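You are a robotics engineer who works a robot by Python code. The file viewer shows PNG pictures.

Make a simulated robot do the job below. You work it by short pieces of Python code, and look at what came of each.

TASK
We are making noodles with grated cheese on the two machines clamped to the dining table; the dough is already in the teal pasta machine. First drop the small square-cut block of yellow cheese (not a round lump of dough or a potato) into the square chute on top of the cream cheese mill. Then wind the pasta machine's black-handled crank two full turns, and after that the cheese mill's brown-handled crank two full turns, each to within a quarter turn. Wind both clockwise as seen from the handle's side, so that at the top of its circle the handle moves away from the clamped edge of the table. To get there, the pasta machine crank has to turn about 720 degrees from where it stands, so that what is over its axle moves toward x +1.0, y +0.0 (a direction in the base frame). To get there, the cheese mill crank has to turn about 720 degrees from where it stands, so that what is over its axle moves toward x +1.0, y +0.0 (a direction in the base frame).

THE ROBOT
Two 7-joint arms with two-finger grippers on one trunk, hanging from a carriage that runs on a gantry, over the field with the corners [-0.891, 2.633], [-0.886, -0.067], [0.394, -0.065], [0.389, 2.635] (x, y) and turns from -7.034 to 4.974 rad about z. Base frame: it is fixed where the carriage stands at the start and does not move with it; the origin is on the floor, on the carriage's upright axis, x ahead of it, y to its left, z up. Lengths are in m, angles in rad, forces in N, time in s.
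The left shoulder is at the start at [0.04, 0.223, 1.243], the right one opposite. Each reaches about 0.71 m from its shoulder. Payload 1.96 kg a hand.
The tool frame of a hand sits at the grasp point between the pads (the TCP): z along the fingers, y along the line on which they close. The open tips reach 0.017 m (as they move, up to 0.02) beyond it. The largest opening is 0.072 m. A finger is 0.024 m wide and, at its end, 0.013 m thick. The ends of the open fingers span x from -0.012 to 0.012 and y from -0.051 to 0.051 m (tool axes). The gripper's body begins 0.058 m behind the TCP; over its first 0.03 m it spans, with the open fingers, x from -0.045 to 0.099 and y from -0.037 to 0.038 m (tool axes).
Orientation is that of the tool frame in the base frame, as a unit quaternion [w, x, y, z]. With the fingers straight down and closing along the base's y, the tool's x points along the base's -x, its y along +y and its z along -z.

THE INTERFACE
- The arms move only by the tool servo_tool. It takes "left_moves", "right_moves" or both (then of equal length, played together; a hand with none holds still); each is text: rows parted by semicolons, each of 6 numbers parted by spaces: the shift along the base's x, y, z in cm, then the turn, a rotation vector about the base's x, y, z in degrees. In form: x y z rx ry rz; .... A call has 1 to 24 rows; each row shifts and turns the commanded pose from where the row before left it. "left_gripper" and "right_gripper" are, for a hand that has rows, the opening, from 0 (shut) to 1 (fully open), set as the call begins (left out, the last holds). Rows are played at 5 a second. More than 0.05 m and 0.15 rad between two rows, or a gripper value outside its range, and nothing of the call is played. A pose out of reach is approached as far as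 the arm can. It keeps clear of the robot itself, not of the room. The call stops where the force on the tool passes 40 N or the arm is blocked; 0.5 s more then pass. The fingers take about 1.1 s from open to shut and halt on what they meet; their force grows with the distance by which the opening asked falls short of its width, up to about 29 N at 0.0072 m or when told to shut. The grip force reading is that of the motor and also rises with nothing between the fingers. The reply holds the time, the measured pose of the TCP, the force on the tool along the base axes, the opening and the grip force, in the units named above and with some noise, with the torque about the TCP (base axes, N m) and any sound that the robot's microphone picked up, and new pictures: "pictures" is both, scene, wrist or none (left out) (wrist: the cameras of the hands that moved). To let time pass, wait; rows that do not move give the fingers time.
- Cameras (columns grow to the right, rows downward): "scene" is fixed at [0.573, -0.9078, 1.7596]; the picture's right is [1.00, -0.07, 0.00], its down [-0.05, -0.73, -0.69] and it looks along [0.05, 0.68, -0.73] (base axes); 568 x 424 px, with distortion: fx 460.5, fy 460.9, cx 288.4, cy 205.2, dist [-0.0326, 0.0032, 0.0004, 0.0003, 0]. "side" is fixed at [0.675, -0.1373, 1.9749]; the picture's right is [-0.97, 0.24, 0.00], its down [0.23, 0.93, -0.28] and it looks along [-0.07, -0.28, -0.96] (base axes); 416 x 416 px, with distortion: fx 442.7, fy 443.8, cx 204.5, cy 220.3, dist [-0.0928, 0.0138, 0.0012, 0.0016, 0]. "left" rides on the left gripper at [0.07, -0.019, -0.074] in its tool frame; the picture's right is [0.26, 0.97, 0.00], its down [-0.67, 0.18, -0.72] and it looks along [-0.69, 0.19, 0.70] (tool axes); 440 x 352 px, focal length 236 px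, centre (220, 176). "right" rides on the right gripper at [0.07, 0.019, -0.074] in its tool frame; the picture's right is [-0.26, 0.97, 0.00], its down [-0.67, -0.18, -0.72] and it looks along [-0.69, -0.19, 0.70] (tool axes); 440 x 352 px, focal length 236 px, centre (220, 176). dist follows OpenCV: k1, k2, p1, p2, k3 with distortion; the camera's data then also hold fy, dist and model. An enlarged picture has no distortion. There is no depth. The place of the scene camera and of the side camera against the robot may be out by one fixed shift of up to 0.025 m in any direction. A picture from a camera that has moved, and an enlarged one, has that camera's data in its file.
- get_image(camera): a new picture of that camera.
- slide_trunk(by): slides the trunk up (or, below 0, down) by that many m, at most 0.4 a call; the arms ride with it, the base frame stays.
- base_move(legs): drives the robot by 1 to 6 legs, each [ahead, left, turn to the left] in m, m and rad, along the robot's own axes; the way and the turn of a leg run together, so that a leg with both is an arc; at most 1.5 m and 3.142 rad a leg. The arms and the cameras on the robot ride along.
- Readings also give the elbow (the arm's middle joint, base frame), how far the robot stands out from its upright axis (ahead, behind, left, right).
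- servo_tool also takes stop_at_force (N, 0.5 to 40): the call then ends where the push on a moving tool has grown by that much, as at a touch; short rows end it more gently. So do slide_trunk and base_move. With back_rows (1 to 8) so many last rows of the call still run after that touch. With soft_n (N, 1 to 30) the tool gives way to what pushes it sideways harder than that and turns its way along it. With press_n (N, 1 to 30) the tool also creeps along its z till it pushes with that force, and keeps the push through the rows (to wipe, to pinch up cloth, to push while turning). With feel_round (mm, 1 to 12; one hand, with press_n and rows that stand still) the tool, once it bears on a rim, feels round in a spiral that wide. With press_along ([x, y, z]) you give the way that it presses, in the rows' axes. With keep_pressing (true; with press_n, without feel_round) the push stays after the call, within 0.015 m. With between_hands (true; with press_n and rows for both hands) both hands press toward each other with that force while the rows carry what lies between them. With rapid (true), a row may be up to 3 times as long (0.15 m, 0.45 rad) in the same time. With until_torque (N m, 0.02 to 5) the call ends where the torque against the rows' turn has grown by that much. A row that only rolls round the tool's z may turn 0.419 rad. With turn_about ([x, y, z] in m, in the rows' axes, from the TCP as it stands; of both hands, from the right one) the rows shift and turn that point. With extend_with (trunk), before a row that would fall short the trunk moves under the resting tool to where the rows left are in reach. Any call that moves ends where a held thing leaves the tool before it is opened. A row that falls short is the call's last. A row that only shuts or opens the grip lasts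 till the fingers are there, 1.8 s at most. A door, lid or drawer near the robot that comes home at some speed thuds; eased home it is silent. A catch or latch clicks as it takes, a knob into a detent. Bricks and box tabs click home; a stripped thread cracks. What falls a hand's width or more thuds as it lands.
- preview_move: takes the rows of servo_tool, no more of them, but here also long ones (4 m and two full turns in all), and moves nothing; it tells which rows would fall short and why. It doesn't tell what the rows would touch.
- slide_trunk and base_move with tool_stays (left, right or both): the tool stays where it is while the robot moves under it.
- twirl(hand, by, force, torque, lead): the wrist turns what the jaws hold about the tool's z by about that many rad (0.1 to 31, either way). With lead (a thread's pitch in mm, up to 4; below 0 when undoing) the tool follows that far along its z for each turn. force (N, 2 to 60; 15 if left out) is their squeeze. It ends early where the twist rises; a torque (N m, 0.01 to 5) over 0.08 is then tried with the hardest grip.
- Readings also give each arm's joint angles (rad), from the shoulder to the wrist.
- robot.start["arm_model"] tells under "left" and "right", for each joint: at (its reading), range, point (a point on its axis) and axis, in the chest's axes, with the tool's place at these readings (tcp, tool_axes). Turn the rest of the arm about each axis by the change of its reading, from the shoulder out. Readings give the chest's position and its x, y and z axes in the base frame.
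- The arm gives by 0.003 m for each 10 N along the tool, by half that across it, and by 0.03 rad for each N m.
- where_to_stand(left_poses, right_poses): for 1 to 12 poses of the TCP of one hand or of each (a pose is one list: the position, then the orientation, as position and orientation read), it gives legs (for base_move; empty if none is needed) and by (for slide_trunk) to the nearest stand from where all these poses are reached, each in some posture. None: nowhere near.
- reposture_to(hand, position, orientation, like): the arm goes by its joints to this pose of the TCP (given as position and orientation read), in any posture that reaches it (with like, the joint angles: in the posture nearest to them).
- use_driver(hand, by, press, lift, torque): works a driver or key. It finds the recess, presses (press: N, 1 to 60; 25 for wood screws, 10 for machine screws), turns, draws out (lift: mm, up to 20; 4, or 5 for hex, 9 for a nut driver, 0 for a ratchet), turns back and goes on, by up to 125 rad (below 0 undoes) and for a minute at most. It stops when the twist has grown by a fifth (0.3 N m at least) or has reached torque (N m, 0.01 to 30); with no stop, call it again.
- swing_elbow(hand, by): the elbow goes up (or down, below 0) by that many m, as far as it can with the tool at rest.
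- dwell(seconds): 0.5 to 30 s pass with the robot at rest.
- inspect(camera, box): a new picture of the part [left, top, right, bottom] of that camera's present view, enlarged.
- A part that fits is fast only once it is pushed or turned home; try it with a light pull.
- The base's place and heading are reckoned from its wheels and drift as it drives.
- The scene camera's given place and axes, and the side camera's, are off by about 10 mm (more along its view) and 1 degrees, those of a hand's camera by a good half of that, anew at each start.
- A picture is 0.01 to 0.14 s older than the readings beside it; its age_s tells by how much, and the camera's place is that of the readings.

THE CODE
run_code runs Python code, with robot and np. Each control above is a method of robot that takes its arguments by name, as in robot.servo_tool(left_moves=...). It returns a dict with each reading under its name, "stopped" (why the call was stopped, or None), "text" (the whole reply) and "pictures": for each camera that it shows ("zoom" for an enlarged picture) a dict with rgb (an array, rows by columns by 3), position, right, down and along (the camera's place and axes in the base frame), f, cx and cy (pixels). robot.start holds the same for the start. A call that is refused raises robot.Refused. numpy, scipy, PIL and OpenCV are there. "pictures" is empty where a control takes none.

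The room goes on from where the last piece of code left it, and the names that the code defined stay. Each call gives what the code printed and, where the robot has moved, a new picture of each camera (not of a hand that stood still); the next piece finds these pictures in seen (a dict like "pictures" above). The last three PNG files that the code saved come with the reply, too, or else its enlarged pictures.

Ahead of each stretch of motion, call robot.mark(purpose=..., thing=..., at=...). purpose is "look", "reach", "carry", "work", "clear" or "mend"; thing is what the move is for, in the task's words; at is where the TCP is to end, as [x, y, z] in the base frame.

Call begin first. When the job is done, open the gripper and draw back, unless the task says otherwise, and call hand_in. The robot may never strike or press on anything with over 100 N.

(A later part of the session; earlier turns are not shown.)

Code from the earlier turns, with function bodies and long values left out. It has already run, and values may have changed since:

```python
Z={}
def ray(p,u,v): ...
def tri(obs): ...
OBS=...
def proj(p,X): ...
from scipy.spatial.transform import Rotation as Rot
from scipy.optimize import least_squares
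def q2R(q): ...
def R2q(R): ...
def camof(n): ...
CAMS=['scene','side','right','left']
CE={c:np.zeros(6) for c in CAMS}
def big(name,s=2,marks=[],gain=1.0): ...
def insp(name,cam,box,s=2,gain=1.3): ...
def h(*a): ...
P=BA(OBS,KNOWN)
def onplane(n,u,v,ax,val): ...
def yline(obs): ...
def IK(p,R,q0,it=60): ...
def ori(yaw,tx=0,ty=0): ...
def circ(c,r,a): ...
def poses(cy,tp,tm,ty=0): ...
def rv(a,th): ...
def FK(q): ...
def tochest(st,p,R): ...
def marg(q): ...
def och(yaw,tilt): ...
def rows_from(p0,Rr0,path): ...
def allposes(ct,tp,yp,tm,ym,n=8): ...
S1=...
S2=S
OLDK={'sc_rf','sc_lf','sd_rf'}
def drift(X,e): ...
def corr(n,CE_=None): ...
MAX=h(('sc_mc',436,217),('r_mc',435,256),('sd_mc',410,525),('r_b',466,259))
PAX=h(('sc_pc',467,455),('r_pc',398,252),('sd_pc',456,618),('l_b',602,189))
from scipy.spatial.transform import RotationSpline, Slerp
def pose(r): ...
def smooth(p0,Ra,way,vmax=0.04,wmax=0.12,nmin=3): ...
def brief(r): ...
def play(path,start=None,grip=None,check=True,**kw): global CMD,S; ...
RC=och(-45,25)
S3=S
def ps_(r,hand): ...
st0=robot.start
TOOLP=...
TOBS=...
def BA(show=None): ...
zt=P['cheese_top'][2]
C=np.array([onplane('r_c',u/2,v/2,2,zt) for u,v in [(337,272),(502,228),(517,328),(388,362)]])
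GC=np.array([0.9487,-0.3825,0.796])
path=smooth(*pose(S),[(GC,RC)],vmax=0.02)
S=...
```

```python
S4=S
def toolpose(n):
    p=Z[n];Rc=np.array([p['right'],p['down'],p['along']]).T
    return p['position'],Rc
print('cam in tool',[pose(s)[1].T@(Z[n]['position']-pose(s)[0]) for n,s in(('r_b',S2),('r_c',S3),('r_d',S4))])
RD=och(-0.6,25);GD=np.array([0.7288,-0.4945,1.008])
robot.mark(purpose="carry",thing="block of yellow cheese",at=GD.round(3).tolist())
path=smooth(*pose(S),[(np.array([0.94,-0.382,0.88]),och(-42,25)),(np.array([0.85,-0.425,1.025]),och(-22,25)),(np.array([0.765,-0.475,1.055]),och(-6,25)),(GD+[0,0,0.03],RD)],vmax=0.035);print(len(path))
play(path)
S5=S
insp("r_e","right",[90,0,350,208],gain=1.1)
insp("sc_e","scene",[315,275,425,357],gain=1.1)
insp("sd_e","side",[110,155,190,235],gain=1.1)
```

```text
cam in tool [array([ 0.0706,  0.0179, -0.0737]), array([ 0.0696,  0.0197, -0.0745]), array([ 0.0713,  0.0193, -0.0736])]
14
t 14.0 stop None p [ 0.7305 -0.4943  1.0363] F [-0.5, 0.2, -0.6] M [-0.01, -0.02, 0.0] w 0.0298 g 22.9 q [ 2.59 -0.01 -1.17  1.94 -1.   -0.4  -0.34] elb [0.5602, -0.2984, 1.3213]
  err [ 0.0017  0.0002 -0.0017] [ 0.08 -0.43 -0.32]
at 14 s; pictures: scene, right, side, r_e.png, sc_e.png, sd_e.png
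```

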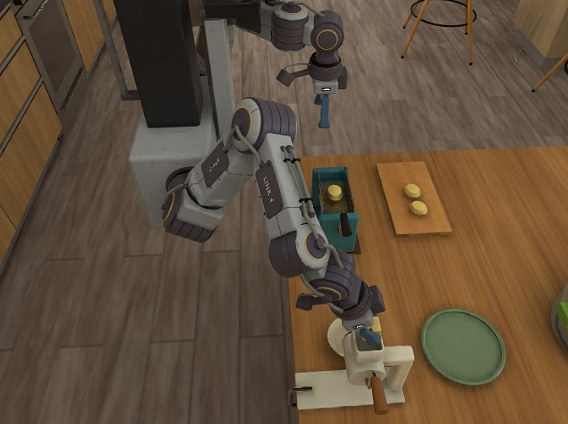

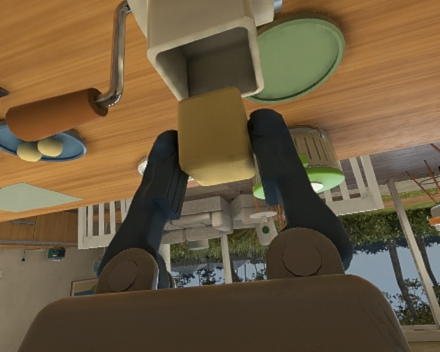

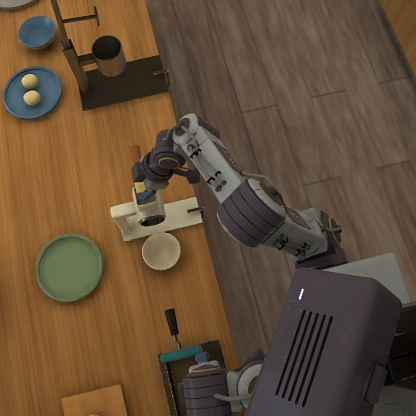

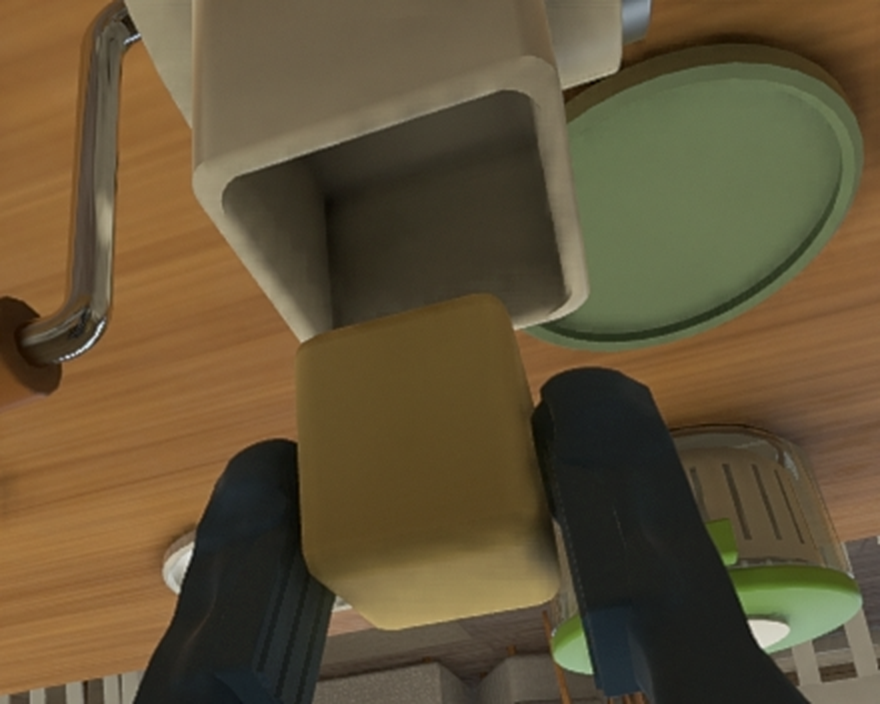

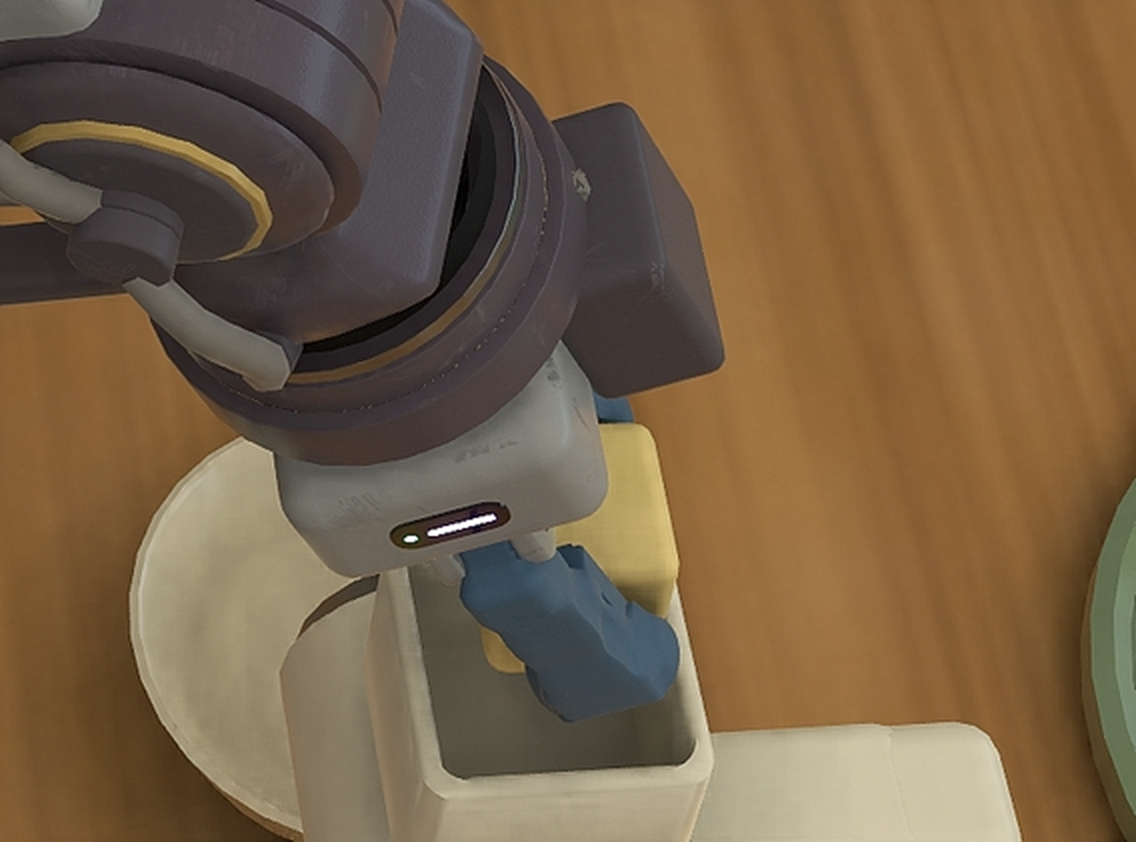

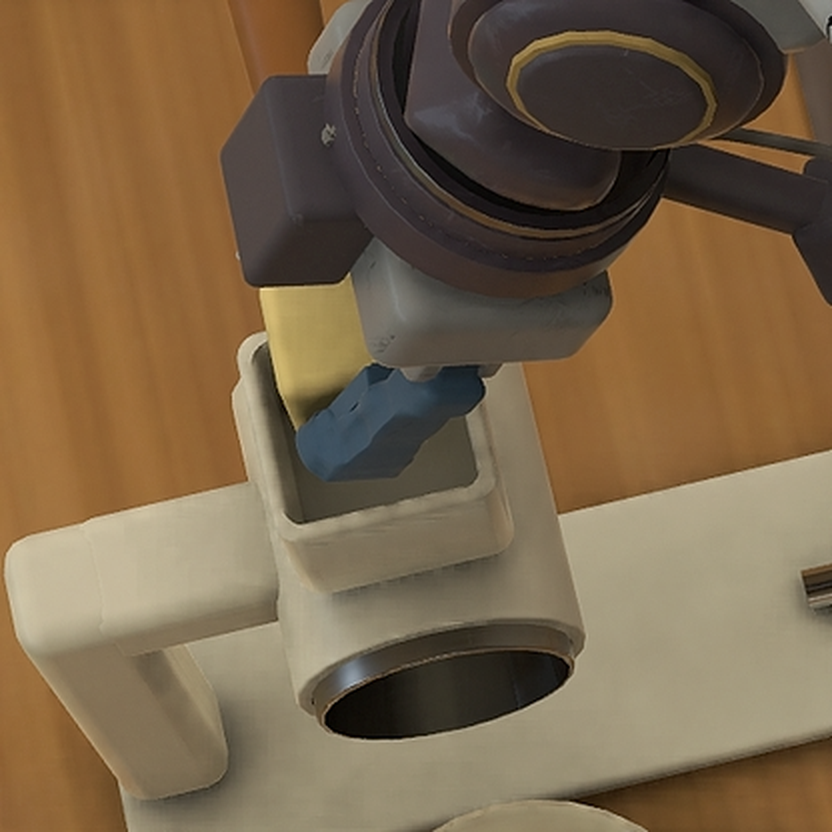

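```python
OBS['c_mm']+=h(('r_e',211,181));OBS['c_mp']+=h(('r_e',539,78));OBS['c_pp']+=h(('r_e',574,303));OBS['mh_in']+=h(('r_e',26,346))
TOBS+=[('led','sc_d',179.2,224.5,ps_(S4,'right')),('led','sc_e',205.5,269.3,ps_(S5,'right'))]
BA(show=['c_mm','c_mp','c_pp','c_pm','mh_in','mh_end','ph_in','ph_end','pb_xm_ym','pb_xp_ym'])
print(yline(MAX+h(('r_e',135,18)))[:2],yline(PAX)[:2])
CC=np.mean([P[k] for k in('c_mm','c_mp','c_pp','c_pm')],0);print('chute',CC)
t5=pose(S5)[0]
print('cube bottom near corners',onplane('r_e',295/2,343/2,2,t5[2]-0.0315),onplane('r_e',498/2,288/2,2,t5[2]-0.0315))
print('cube top far corners',onplane('sc_e',654/2,421/2,2,t5[2]-0.0015),onplane('sc_e',680/2,575/2,2,t5[2]-0.0015),onplane('sd_e',259/2,290/2,2,t5[2]-0.0015))
```

```text
scene [-0.0087 -0.0149  0.0179  0.0035 -0.009  -0.0051]
side [-0.0002  0.0119 -0.0019 -0.0116 -0.0025  0.0019]
right [ 0.0006 -0.0004 -0.0005 -0.016  -0.0117 -0.0045]
left [-0.0077 -0.0027  0.0127  0.0032 -0.0076  0.0024]
drift [ 0.0011  0.0019 -0.0029]
led [ 0.0066 -0.037  -0.0706]
tipo [-0.     -0.0488  0.0153]
tipi [0.0002 0.0384 0.0165]
tips [-0.      0.0501  0.0141]
mh_end [ 0.7335 -0.6243  0.9798] sd [0.0008 0.001  0.0019] [(-1.1, 0.9), (0.3, -0.4), (0.6, 0.5), (0.4, 0.3)]
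mh_in [ 0.7339 -0.5667  0.9794] sd [0.0008 0.001  0.0018] [(-1.1, 0.7), (0.3, 0.2), (-0.2, 0.2), (0.1, 0.4), (0.5, 0.2)]
ph_end [ 0.7391 -0.2225  0.9566] sd [0.0008 0.0013 0.0018] [(1.0, -0.5), (0.1, -0.7), (0.4, -0.4)]
ph_in [ 0.7392 -0.1645  0.956 ] sd [0.0008 0.0014 0.0018] [(-0.2, -0.5), (1.0, 0.3), (-1.3, 0.2), (0.3, 0.5)]
pb_xm_ym [ 0.64   -0.132   0.7616] sd [0.0011 0.0019 0.0027] [(-0.6, 0.1), (-0.9, -0.1), (0.6, 0.0), (-0.2, -0.2)]
pb_xp_ym [ 0.8088 -0.1333  0.7627] sd [0.0012 0.0019 0.0029] [(0.1, 0.0), (0.1, -0.0)]
c_mm [ 0.7107 -0.5168  0.9826] sd [0.0007 0.001  0.0018] [(1.6, -1.3), (0.2, 0.6), (-0.2, -0.6), (-0.7, 0.1), (-0.8, -0.4)]
c_pm [ 0.7572 -0.5176  0.9822] sd [0.0008 0.001  0.0018] [(0.2, 0.1), (0.3, 0.8), (0.5, -0.0), (-1.1, 0.3)]
c_pp [ 0.7573 -0.4714  0.9825] sd [0.0007 0.001  0.0018] [(-0.7, 0.4), (-1.0, -0.6), (-0.4, -0.3), (1.4, -0.6), (-0.1, 0.8)]
c_mp [ 0.7109 -0.4708  0.9829] sd [0.0007 0.001  0.0018] [(0.2, 0.1), (-0.7, -0.5), (-0.6, 0.5), (0.3, -0.4), (0.7, -0.6)]
[('led', 'sc_rf', [-0.8, 0.6]), ('led', 'sc_lf', [-0.3, -0.4]), ('led', 'sc_a', [-0.3, -0.5]), ('led', 'sc_b', [0.0, -0.7]), ('led', 'sc_bl', [-0.0, 1.3]), ('led', 'sc_c', [-0.5, 0.7]), ('tipo', 'sc_rf', [0.3, 0.8]), ('tipi', 'sc_rf', [0.7, 0.9]), ('tipo', 'sc_lf', [0.3, -0.9]), ('tipi', 'sc_lf', [0.3, -0.4]), ('tipo', 'sc_b', [-0.5, -1.2]), ('tipo', 'sc_a', [-0.6, -0.3]), ('tipo', 'sc_bl', [0.4, 1.3]), ('tipo', 'sc_c', [-0.3, 0.8]), ('tips', 'sd_rf', [-0.1, -0.7]), ('tips', 'sd_b', [0.3, 0.5]), ('led', 'sc_d', [0.2, -0.6]), ('led', 'sc_e', [1.8, -0.8])]
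(array([0.7342, 0.9052]), array([-0.0001, -0.0003, -0.    ,  0.    ,  0.0004])) (array([0.7391, 0.8717]), array([ 0.0002,  0.0001,  0.    , -0.0003]))
chute [ 0.734  -0.4941  0.9826]
cube bottom near corners [ 0.7202 -0.5096  1.0048] [ 0.7202 -0.481   1.0048]
cube top far corners [ 0.7491 -0.4788  1.0348] [ 0.7477 -0.5079  1.0348] [ 0.7477 -0.5091  1.0348]
at 14 s; pictures: none, as the robot has not moved
```

```python
GD=np.array([0.7302,-0.4941,1.0085])
robot.mark(purpose="carry",thing="block of yellow cheese",at=GD.round(3).tolist())
play(smooth(*pose(S),[(GD,RD)],vmax=0.012))
if not S['stopped'] and np.linalg.norm(S['right_wrist_force'])<4:
    robot.mark(purpose="clear",thing="block of yellow cheese",at=GD.round(3).tolist())
    S=robot.servo_tool(right_moves="0 0 0 0 0 0",right_gripper=0.7);brief(S);print(S['text'][-300:])
insp("r_f","right",[90,40,350,248],gain=1.3)
insp("sc_f","scene",[315,295,425,377],gain=1.1)
insp("sd_f","side",[110,155,190,235],gain=1.1)
```

```text
t 15.3 stop None p [ 0.7278 -0.4947  1.0094] F [0.3, -0.2, 0.0] M [0.03, -0.05, 0.01] w 0.0298 g 22.6 q [ 2.53  0.01 -1.14  1.97 -0.98 -0.33 -0.39] elb [0.5722, -0.3001, 1.3115]
  err [-0.0024 -0.0006  0.0009] [0.08 0.29 0.26]
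t 16.0 stop None p [ 0.7278 -0.4946  1.0093] F [0.0, -0.3, 0.0] M [-0.01, -0.01, -0.01] w 0.051 g 0.0 q [ 2.53  0.01 -1.14  1.97 -0.98 -0.33 -0.39] elb [0.5746, -0.3035, 1.3088]
ts allow a turn about the tool's z of: [3.665, -2.618]
trunk travel left (down, up): [-0.426, 0.414]
robot x, y, heading: [0.377, -0.0536, -0.008]
stands out: [0.372, 0.094, 0.282, 0.483]
chest position: [0.3768, -0.0542, 1.1043]
chest axes: [[1.0, -0.0062, 0.0], [0.0062, 1.0, 0.0], [0.0, 0.0, 1.0]]
at 16 s; pictures: scene, right, side, r_f.png, sc_f.png, sd_f.png
```

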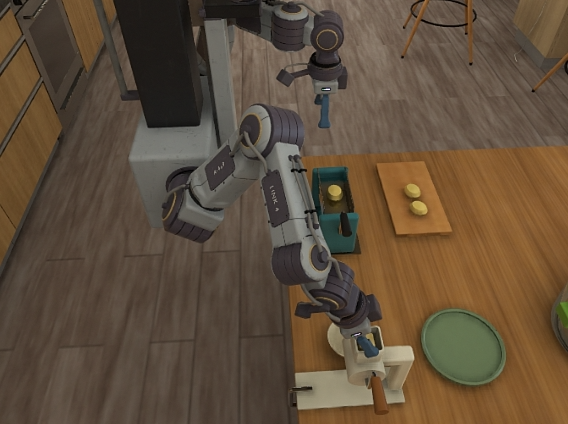

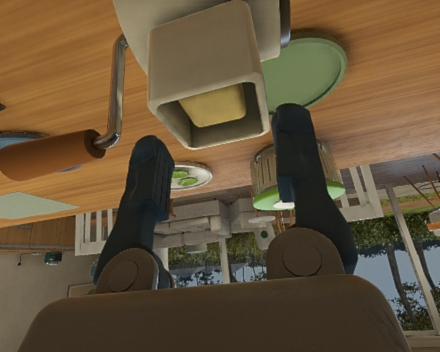

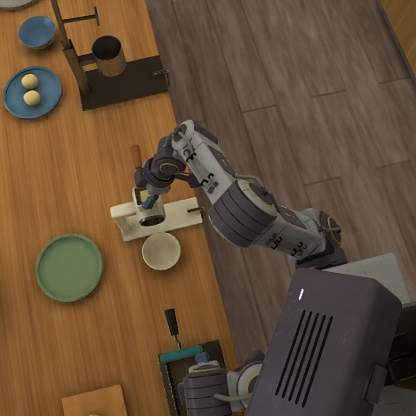

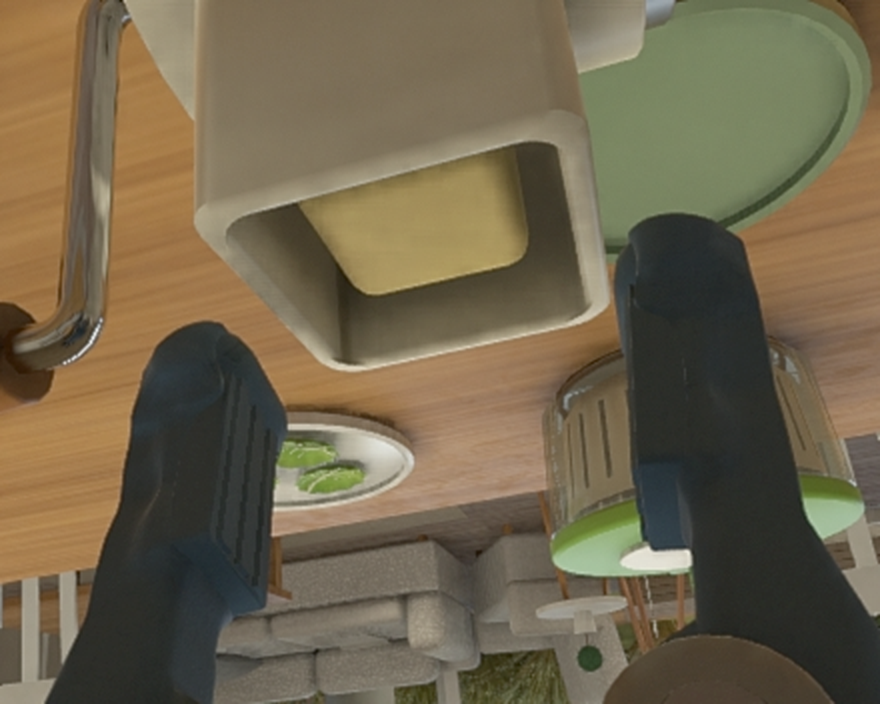

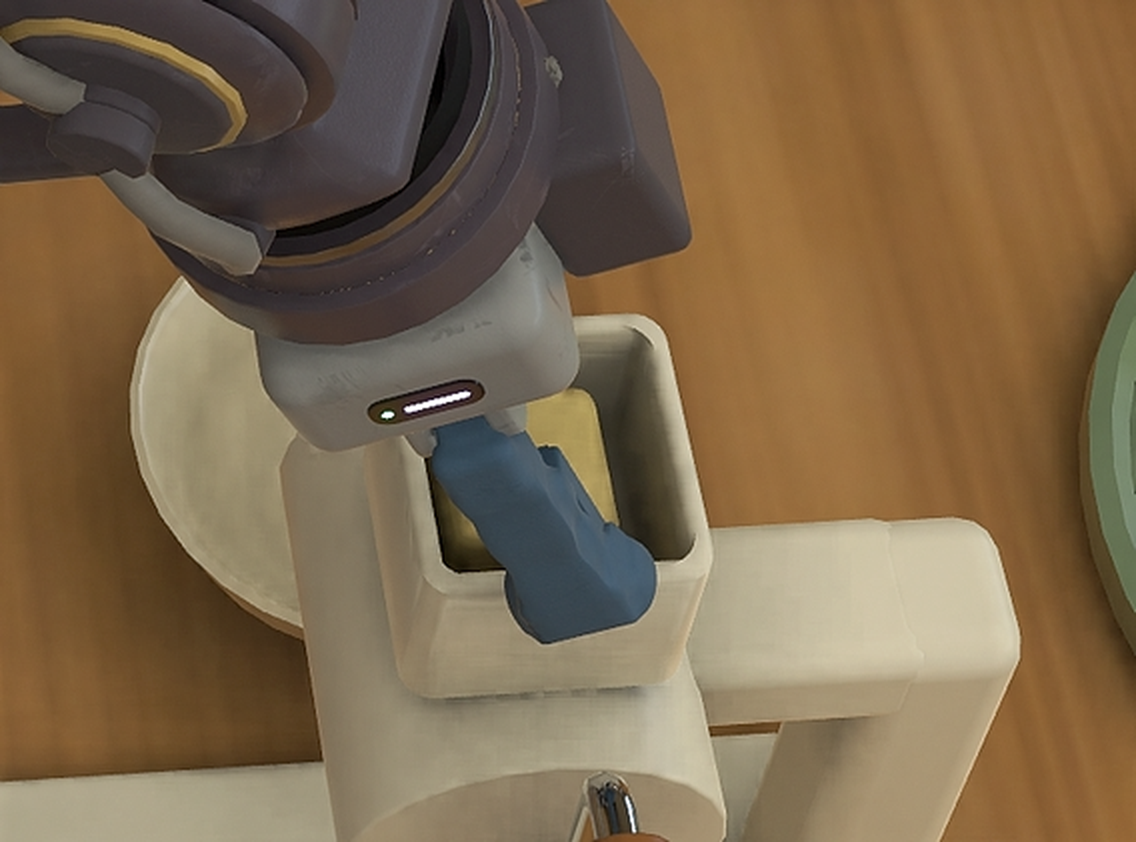

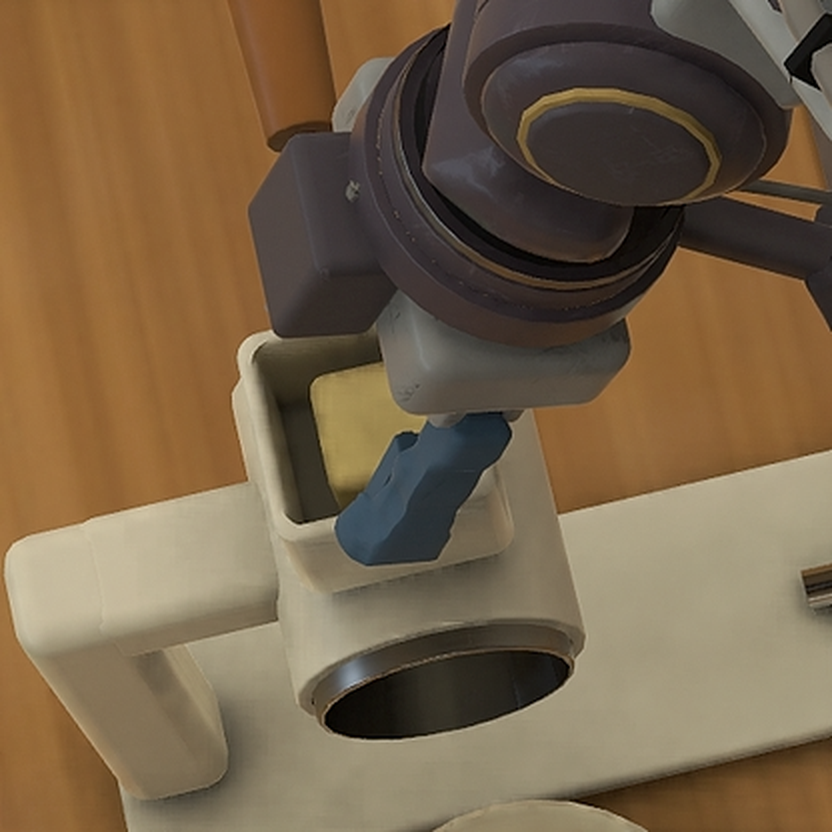

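```python
S6=S
sc=[(133,110),(150,76),(200,53),(245,64),(270,86),(142,152),(160,174)]
sd=[(166,400),(180,362),(232,336),(275,351),(297,395)]
rr=[(255,33),(272,66),(310,79),(350,65),(371,22)]
def f(x):
    out=[]
    for n,L in (('sc_mill',sc),('sd_mill',sd),('r_mill',rr)):
        for u,v in L: out.append(np.linalg.norm(onplane(n,u,v,2,x[2])[:2]-x[:2])-x[3])
    return out
s=least_squares(f,[0.72,-0.39,0.8,0.05]);print('bowl',s.x,np.abs(s.fun).max())
YAW=-0.35
def circ(c,r,a): return c+rv([0,0,1],np.radians(YAW))@np.array([r*np.sin(a),0,r*np.cos(a)])
RP=rv([0,0,1],np.radians(YAW))@ori(90,20,0)
PC=np.array([0.7391,-0.196,0.8717+0.002]);PR=0.0848
GP=circ(PC,PR,0)
path=smooth(*pose(S),[(np.array([0.729,-0.475,1.04]),och(5,25)),(np.array([0.737,-0.26,1.04]),och(80,21)),(GP-0.04*RP[:,2],RP),(GP,RP)],vmax=0.03,wmax=0.13);print(len(path))
print(robot.preview_move(right_moves=rows_from(*pose(S),path))['text'])
print(robot.preview_move(right_moves=rows_from(*pose(S),path[3::4]+[path[-1]]+[(circ(PC,PR,a),RP) for a in np.arange(1,17)*np.pi/4]))['text'])
for loc in ([0.099,0.019,-0.058],[0.099,0.019,-0.088],[-0.045,0,-0.058],[0.012,0,0.02],[-0.012,0,0.02]): print(loc,circ(PC,PR,np.pi)+RP@loc)
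```

```text
bowl [ 0.7344 -0.3943  0.8049  0.0517] 0.0025892111581429372
17
every row is in reach
every row is in reach
[0.099, 0.019, -0.058] [ 0.7194 -0.3087  0.8095]
[0.099, 0.019, -0.088] [ 0.7193 -0.319   0.8377]
[-0.045, 0, -0.058] [ 0.7392 -0.1736  0.8588]
[0.012, 0, 0.02] [ 0.7391 -0.2004  0.766 ]
[-0.012, 0, 0.02] [ 0.7392 -0.1779  0.7742]
at 16 s; pictures: scene, side
```

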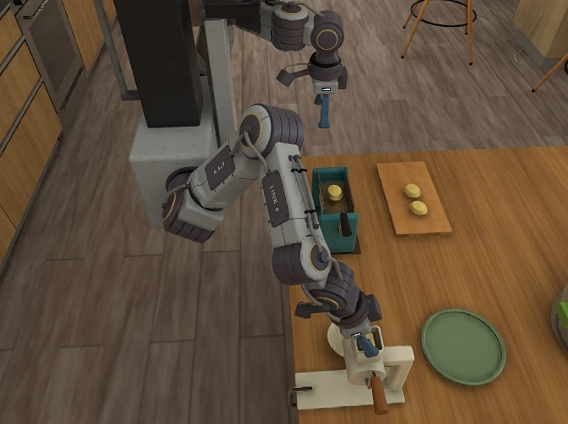

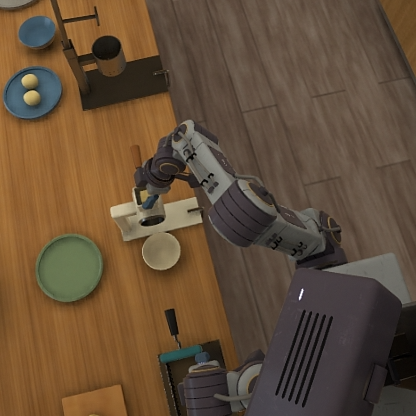

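```python
robot.mark(purpose="reach",thing="pasta machine's black-handled crank",at=GP.round(3).tolist())
play(path,check=False)
S7=S
insp("r_g","right",[60,0,380,256],gain=1.4)
insp("sc_g","scene",[290,180,410,270],gain=1.2)
insp("l_g","left",[20,0,215,156],gain=1.3)
```

```text
t 19.9 stop None p [ 0.7391 -0.1959  0.959 ] F [-0.2, -0.9, 0.5] M [-0.02, 0.02, -0.02] w 0.051 g 0.1 q [ 2.63 -0.23 -0.25  2.02 -0.8  -0.53 -1.22] elb [0.5655, -0.2252, 1.314]
  err [0.     0.0001 0.0005] [ 0.12  0.   -0.14]
at 20 s; pictures: scene, right, side, r_g.png, sc_g.png, l_g.png
```

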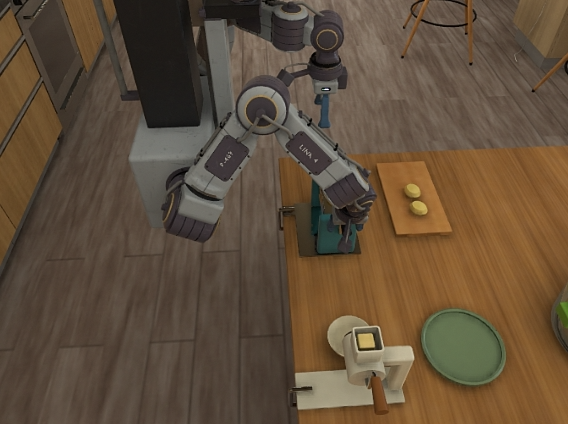

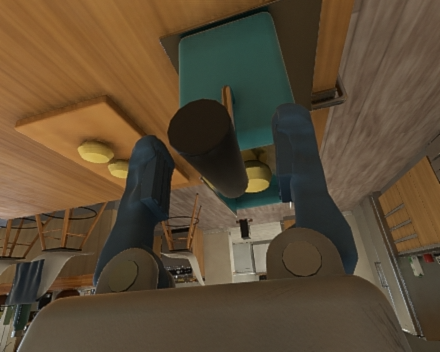

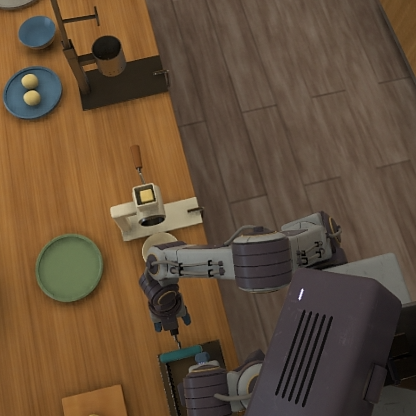

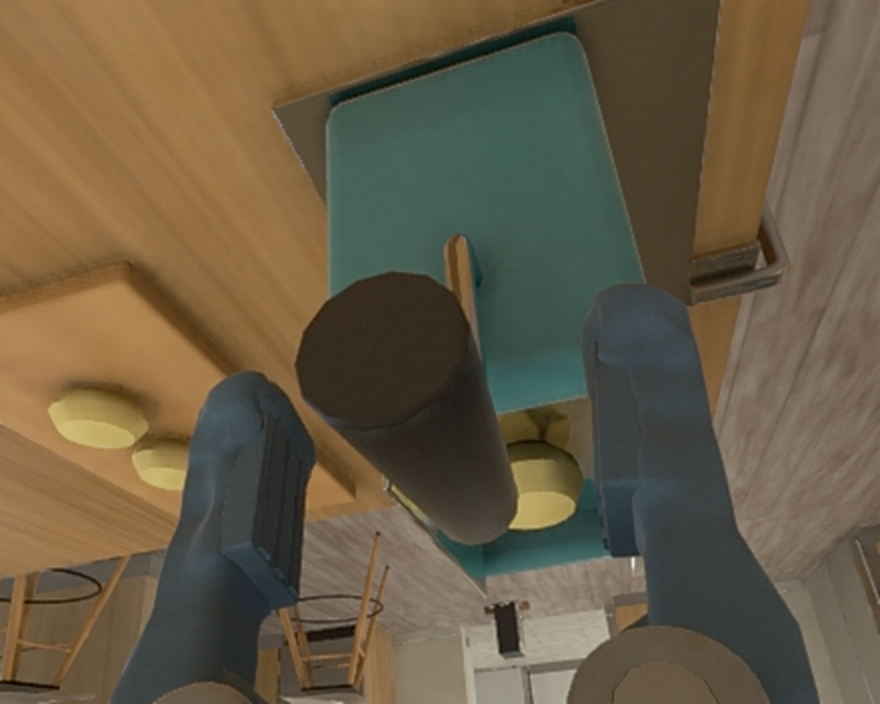

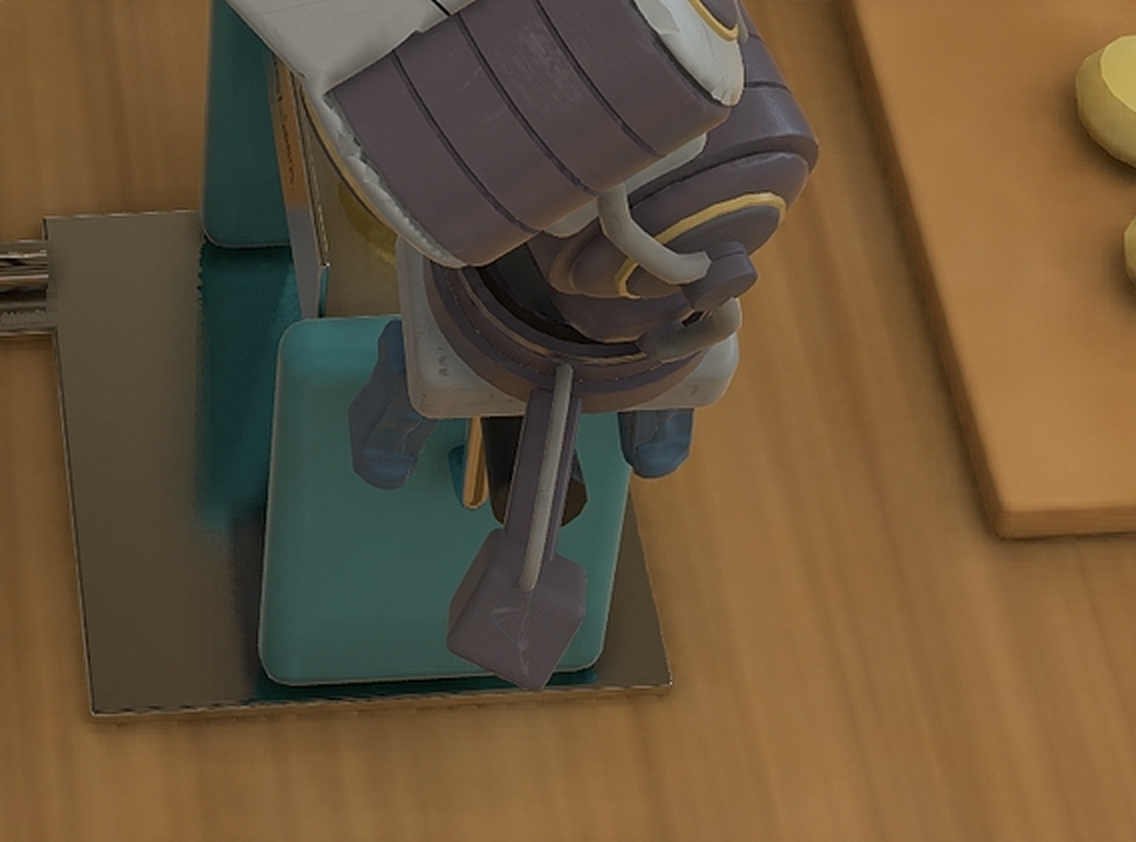

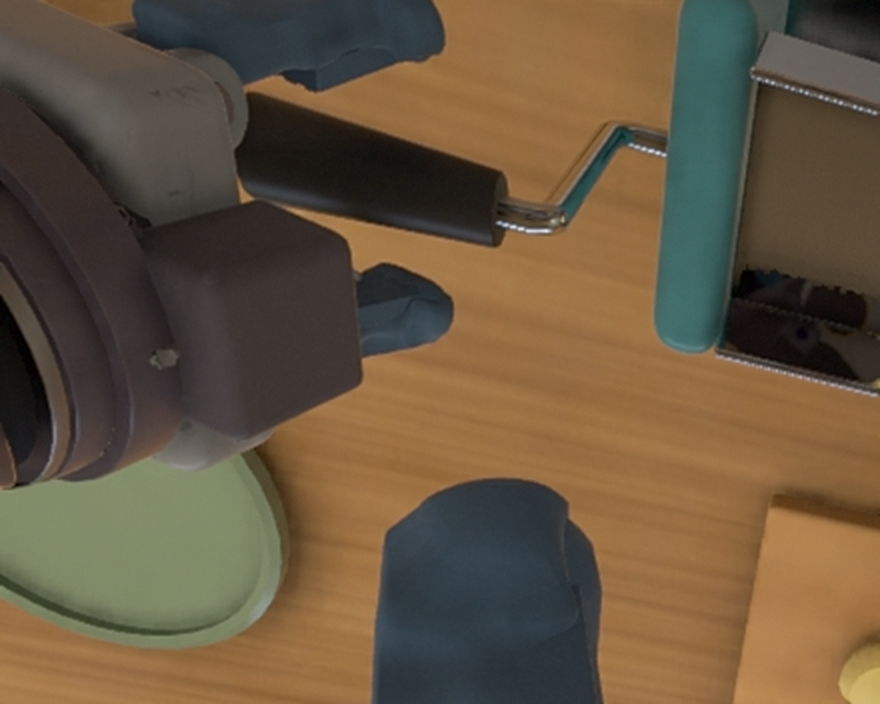

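```python
for k in('ph_end','ph_in','p_ax','pb_xp_ym','hop2','hop4'): print(k,2*proj(corr('r_g'),P[k]))
OBS['ph_end']+=h(('r_g',385,351));OBS['pb_xp_ym']+=h(('r_g',275,108));OBS['hop2']+=h(('r_g',387,488));OBS['hop4']+=h(('r_g',485,590))
BA(show=['mh_in','mh_end','ph_in','ph_end','pb_xm_ym','pb_xp_ym','p_ax'])
print(yline(MAX+h(('r_e',135,18)))[:2],yline(PAX)[:2])
```

```text
ph_end [381.0531 358.5815]
ph_in [478.6292 510.7399]
p_ax [470.9599 285.0491]
pb_xp_ym [268.9838 107.4303]
hop2 [386.6943 492.1435]
hop4 [484.4293 594.3075]
scene [-0.0086 -0.0152  0.0177  0.0032 -0.0094 -0.005 ]
side [-0.0007  0.0125 -0.0037 -0.011  -0.0017  0.0018]
right [ 0.0008  0.     -0.0014 -0.0155 -0.0125 -0.006 ]
left [-0.007  -0.0027  0.0126  0.0037 -0.0077  0.0017]
drift [ 0.0008  0.0022 -0.003 ]
led [ 0.0067 -0.037  -0.0705]
tipo [ 0.     -0.0489  0.0153]
tipi [0.0002 0.0384 0.0165]
tips [0.     0.0502 0.0137]
mh_end [ 0.7333 -0.6246  0.9802] sd [0.0008 0.0008 0.0018] [(-1.1, 0.9), (0.3, -0.6), (0.7, 0.5), (0.5, 0.2)]
mh_in [ 0.7337 -0.5669  0.9796] sd [0.0007 0.0008 0.0017] [(-1.2, 0.8), (0.3, -0.0), (-0.3, 0.2), (0.1, 0.3), (0.8, 0.2)]
ph_end [ 0.739  -0.2222  0.956 ] sd [0.0007 0.001  0.0017] [(1.1, -0.3), (0.2, -0.7), (0.4, -0.5), (-0.1, 0.3)]
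ph_in [ 0.7391 -0.1641  0.9554] sd [0.0007 0.0011 0.0017] [(-0.1, -0.6), (1.0, 0.3), (-1.3, 0.1), (0.3, 0.5)]
pb_xm_ym [ 0.6396 -0.1316  0.7606] sd [0.0009 0.0014 0.0024] [(-0.8, 0.3), (-1.0, -0.0), (0.8, 0.1), (-0.2, -0.2)]
pb_xp_ym [ 0.8084 -0.1327  0.7621] sd [0.001  0.0015 0.0027] [(-0.2, -0.4), (0.5, 0.2), (-0.7, -0.3)]
p_ax [ 0.7391 -0.1328  0.8712] sd [0.001  0.0014 0.0021] [(-0.3, 0.8), (0.5, 0.4)]
[('led', 'sc_rf', [-0.9, 0.6]), ('led', 'sc_lf', [-0.3, -0.3]), ('led', 'sc_a', [-0.4, -0.3]), ('led', 'sc_b', [0.0, -0.7]), ('led', 'sc_bl', [0.1, 1.3]), ('led', 'sc_c', [-0.4, 0.6]), ('tipo', 'sc_rf', [0.2, 0.7]), ('tipi', 'sc_rf', [0.7, 0.8]), ('tipo', 'sc_lf', [0.3, -0.9]), ('tipi', 'sc_lf', [0.3, -0.4]), ('tipo', 'sc_b', [-0.5, -1.1]), ('tipo', 'sc_a', [-0.6, -0.2]), ('tipo', 'sc_bl', [0.5, 1.3]), ('tipo', 'sc_c', [-0.1, 0.7]), ('tips', 'sd_rf', [-0.4, -0.5]), ('tips', 'sd_b', [0.4, 0.3]), ('led', 'sc_d', [0.3, -0.8]), ('led', 'sc_e', [1.9, -0.8])]
(array([0.734 , 0.9051]), array([-0.0001, -0.0002, -0.    ,  0.    ,  0.0003])) (array([0.739, 0.871]), array([ 0.0002,  0.0001,  0.    , -0.0003]))
at 20 s; pictures: none, as the robot has not moved
```

```python
PR=0.0847
def arc(c,r,R,a0,a1,n):
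    w=np.minimum(1,np.minimum(np.arange(1,n+1),np.arange(n,0,-1))/2.);a=a0+(a1-a0)*np.cumsum(w)/w.sum()
    return [(circ(c,r+(0.0004 if i<n-1 else 0),np.radians(x)),R) for i,x in enumerate(a)]
def state(c,r):
    d=np.array(S['right_position'])-c;a=np.arctan2(d[0],d[2]);F=np.array(S['right_wrist_force'])
    print('  angle',np.degrees(a).round(1),'r',np.hypot(d[0],d[2]).round(4),'Frad',(F@[np.sin(a),0,np.cos(a)]).round(1),'Ftan',(F@[np.cos(a),0,-np.sin(a)]).round(1),[l for l in S['text'].split('\n') if 'sound' in l or 'heard' in l])
S=robot.servo_tool(right_moves="0 0 0 0 0 0",right_gripper=0.1);brief(S)
insp("r_h0","right",[60,0,380,256],gain=1.4)
robot.mark(purpose="work",thing="pasta machine's black-handled crank",at=GP.round(3).tolist())
play(arc(PC,PR,RP,0,90,11),start=(circ(PC,PR,0),RP));state(PC,PR)
insp("r_h","right",[60,0,380,256],gain=1.4)
```

```text
t 21.0 stop None p [ 0.7389 -0.1958  0.9595] F [-0.2, -1.2, 0.5] M [-0.01, 0.04, 0.01] w 0.0173 g 24.6 q [ 2.63 -0.23 -0.25  2.02 -0.8  -0.53 -1.22] elb [0.563, -0.2235, 1.311]
t 23.6 stop None p [ 0.822  -0.1944  0.8758] F [-6.2, 2.0, 4.7] M [0.02, -0.05, 0.05] w 0.0089 g 7.1 q [ 2.2  -0.11 -0.17  1.55 -0.66 -0.55 -1.21] elb [0.642, -0.2547, 1.2303]
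  err [-0.0018  0.0021  0.0021] [-0.05 -0.07  0.26]
  angle 88.5 r 0.0829 Frad -6.1 Ftan -4.9 []
at 24 s; pictures: scene, right, side, r_h0.png, r_h.png
```

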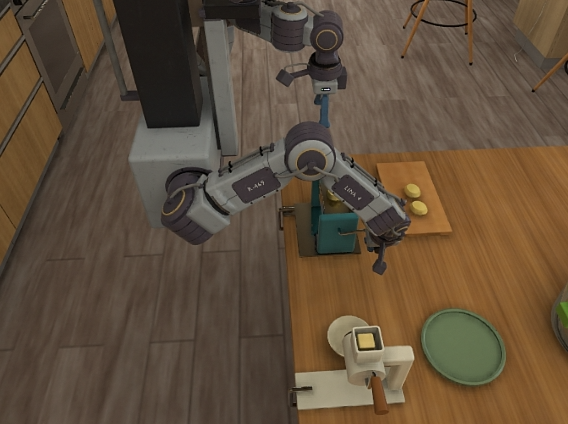

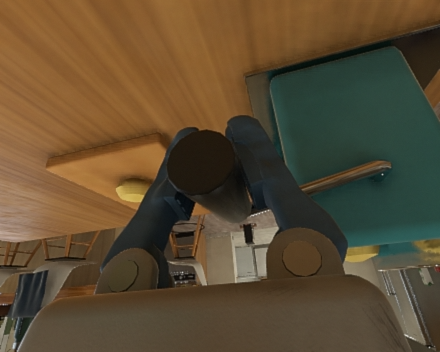

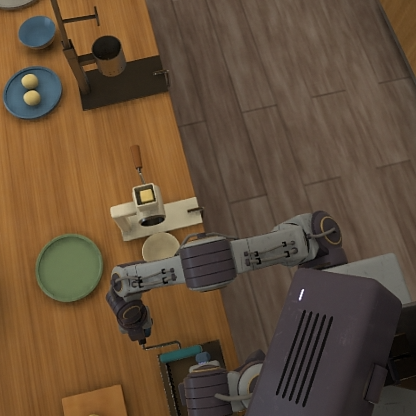

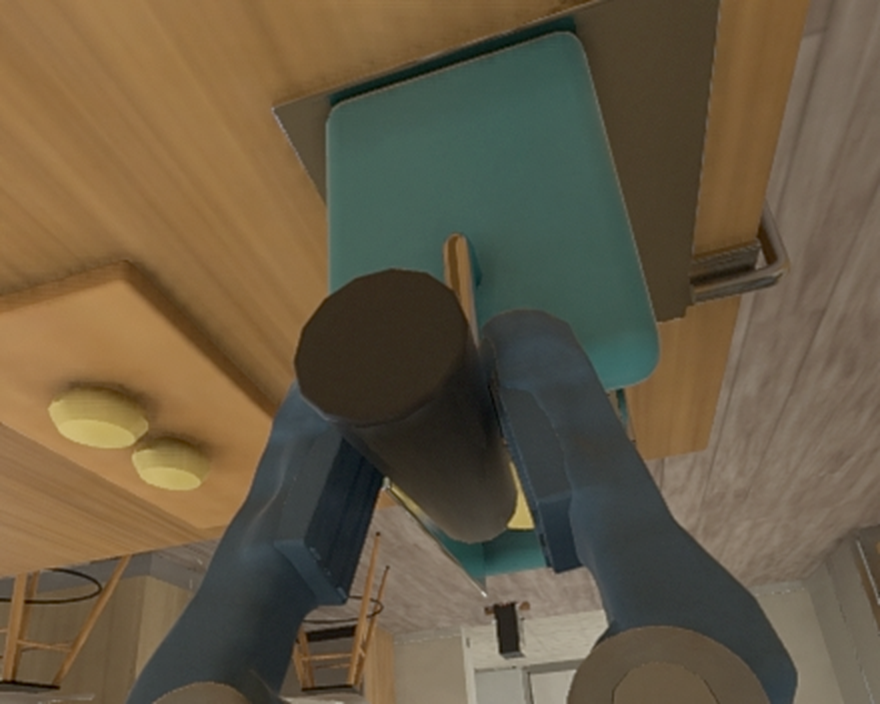

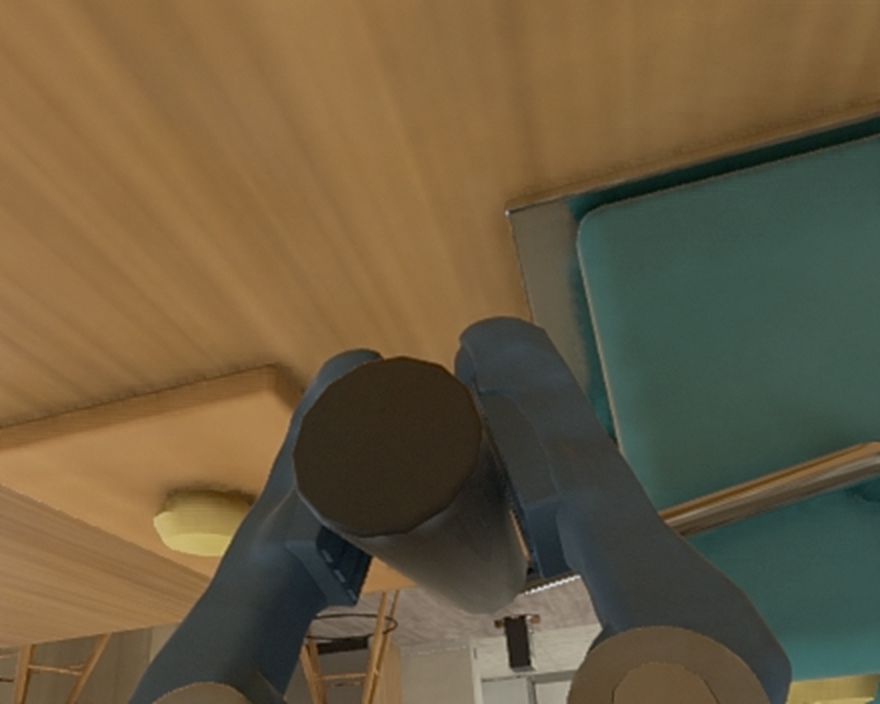

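```python
S8=S
import cv2
insp("r_h2","right",[150,115,275,215],gain=2.2)
insp("sd_h","side",[110,300,200,390],gain=1.6)
insp("sc_h","scene",[325,205,420,276],gain=1.6)
def polyphase(n,c0,rad,angs):
    g=Z[n]['rgb'].astype(np.float32)
    from scipy.ndimage import map_coordinates,gaussian_filter
    g=np.stack([gaussian_filter(g[...,i],0.8) for i in range(3)],-1)
    pts=[]
    for a in np.radians(angs):
        rr=np.arange(rad*0.85,rad*1.15,0.1);u=c0[0]+rr*np.cos(a);v=c0[1]+rr*np.sin(a)
        val=np.stack([map_coordinates(g[...,i],[v-0.5,u-0.5],order=3) for i in range(3)],-1)
        d=np.linalg.norm(np.gradient(val,axis=0),axis=1);k=d.argmax()
        pts.append(onplane(n,u[k],v[k],1,P['ph_end'][1])[[0,2]])
    pts=np.array(pts);out=[]
    for N in (12,13,14,15,16,18):
        best=None
        for ph in np.linspace(0,2*np.pi/N,6,endpoint=False):
            def f(x):
                d=pts-x[:2];a=np.arctan2(d[:,0],d[:,1]);m=(a-x[3])%(2*np.pi/N)-np.pi/N
                return (np.linalg.norm(d,axis=1)*np.cos(m)-x[2])*1e4
            s=least_squares(f,np.r_[onplane(n,*c0,1,P['ph_end'][1])[[0,2]],0.011,ph],loss='cauchy',x_scale=[.001,.001,.001,.1])
            if best is None or s.cost<best.cost: best=s
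        print(n,N,round(best.cost,1),best.x[:3],round(np.degrees(best.x[3])%(360/N),1))
polyphase('r_g',(192.5,175.5),41,np.arange(140,345,2))
polyphase('r_h2',tuple(proj(Z['r_h2'],Z['r_h']['position']+0.085*ray(Z['r_h'],194,223)[1])),118,np.arange(110,380,2))
print(pose(S7)[0],pose(S8)[0])
```

```text
r_g 12 42.2 [0.7397 0.9551 0.0115] 6.5
r_g 13 29.1 [0.7398 0.955  0.0115] 2.7
r_g 14 11.4 [0.7397 0.955  0.0115] 13.1
r_g 15 19.6 [0.7398 0.955  0.0115] 22.2
r_g 16 30.3 [0.7397 0.955  0.0116] 3.2
r_g 18 26.5 [0.7397 0.955  0.0116] 8.2
r_h2 12 168.4 [0.8237 0.885  0.0117] 8.2
r_h2 13 167.5 [0.8238 0.8849 0.0118] 0.3
r_h2 14 153.8 [0.8237 0.8848 0.0117] 14.8
r_h2 15 166.8 [0.8237 0.885  0.0118] 3.5
r_h2 16 168.7 [0.8238 0.8848 0.0117] 19.9
r_h2 18 167.6 [0.8237 0.8849 0.0118] 0.5
[ 0.7391 -0.1959  0.959 ] [ 0.822  -0.1944  0.8758]
at 24 s; pictures: r_h2.png, sd_h.png, sc_h.png
```

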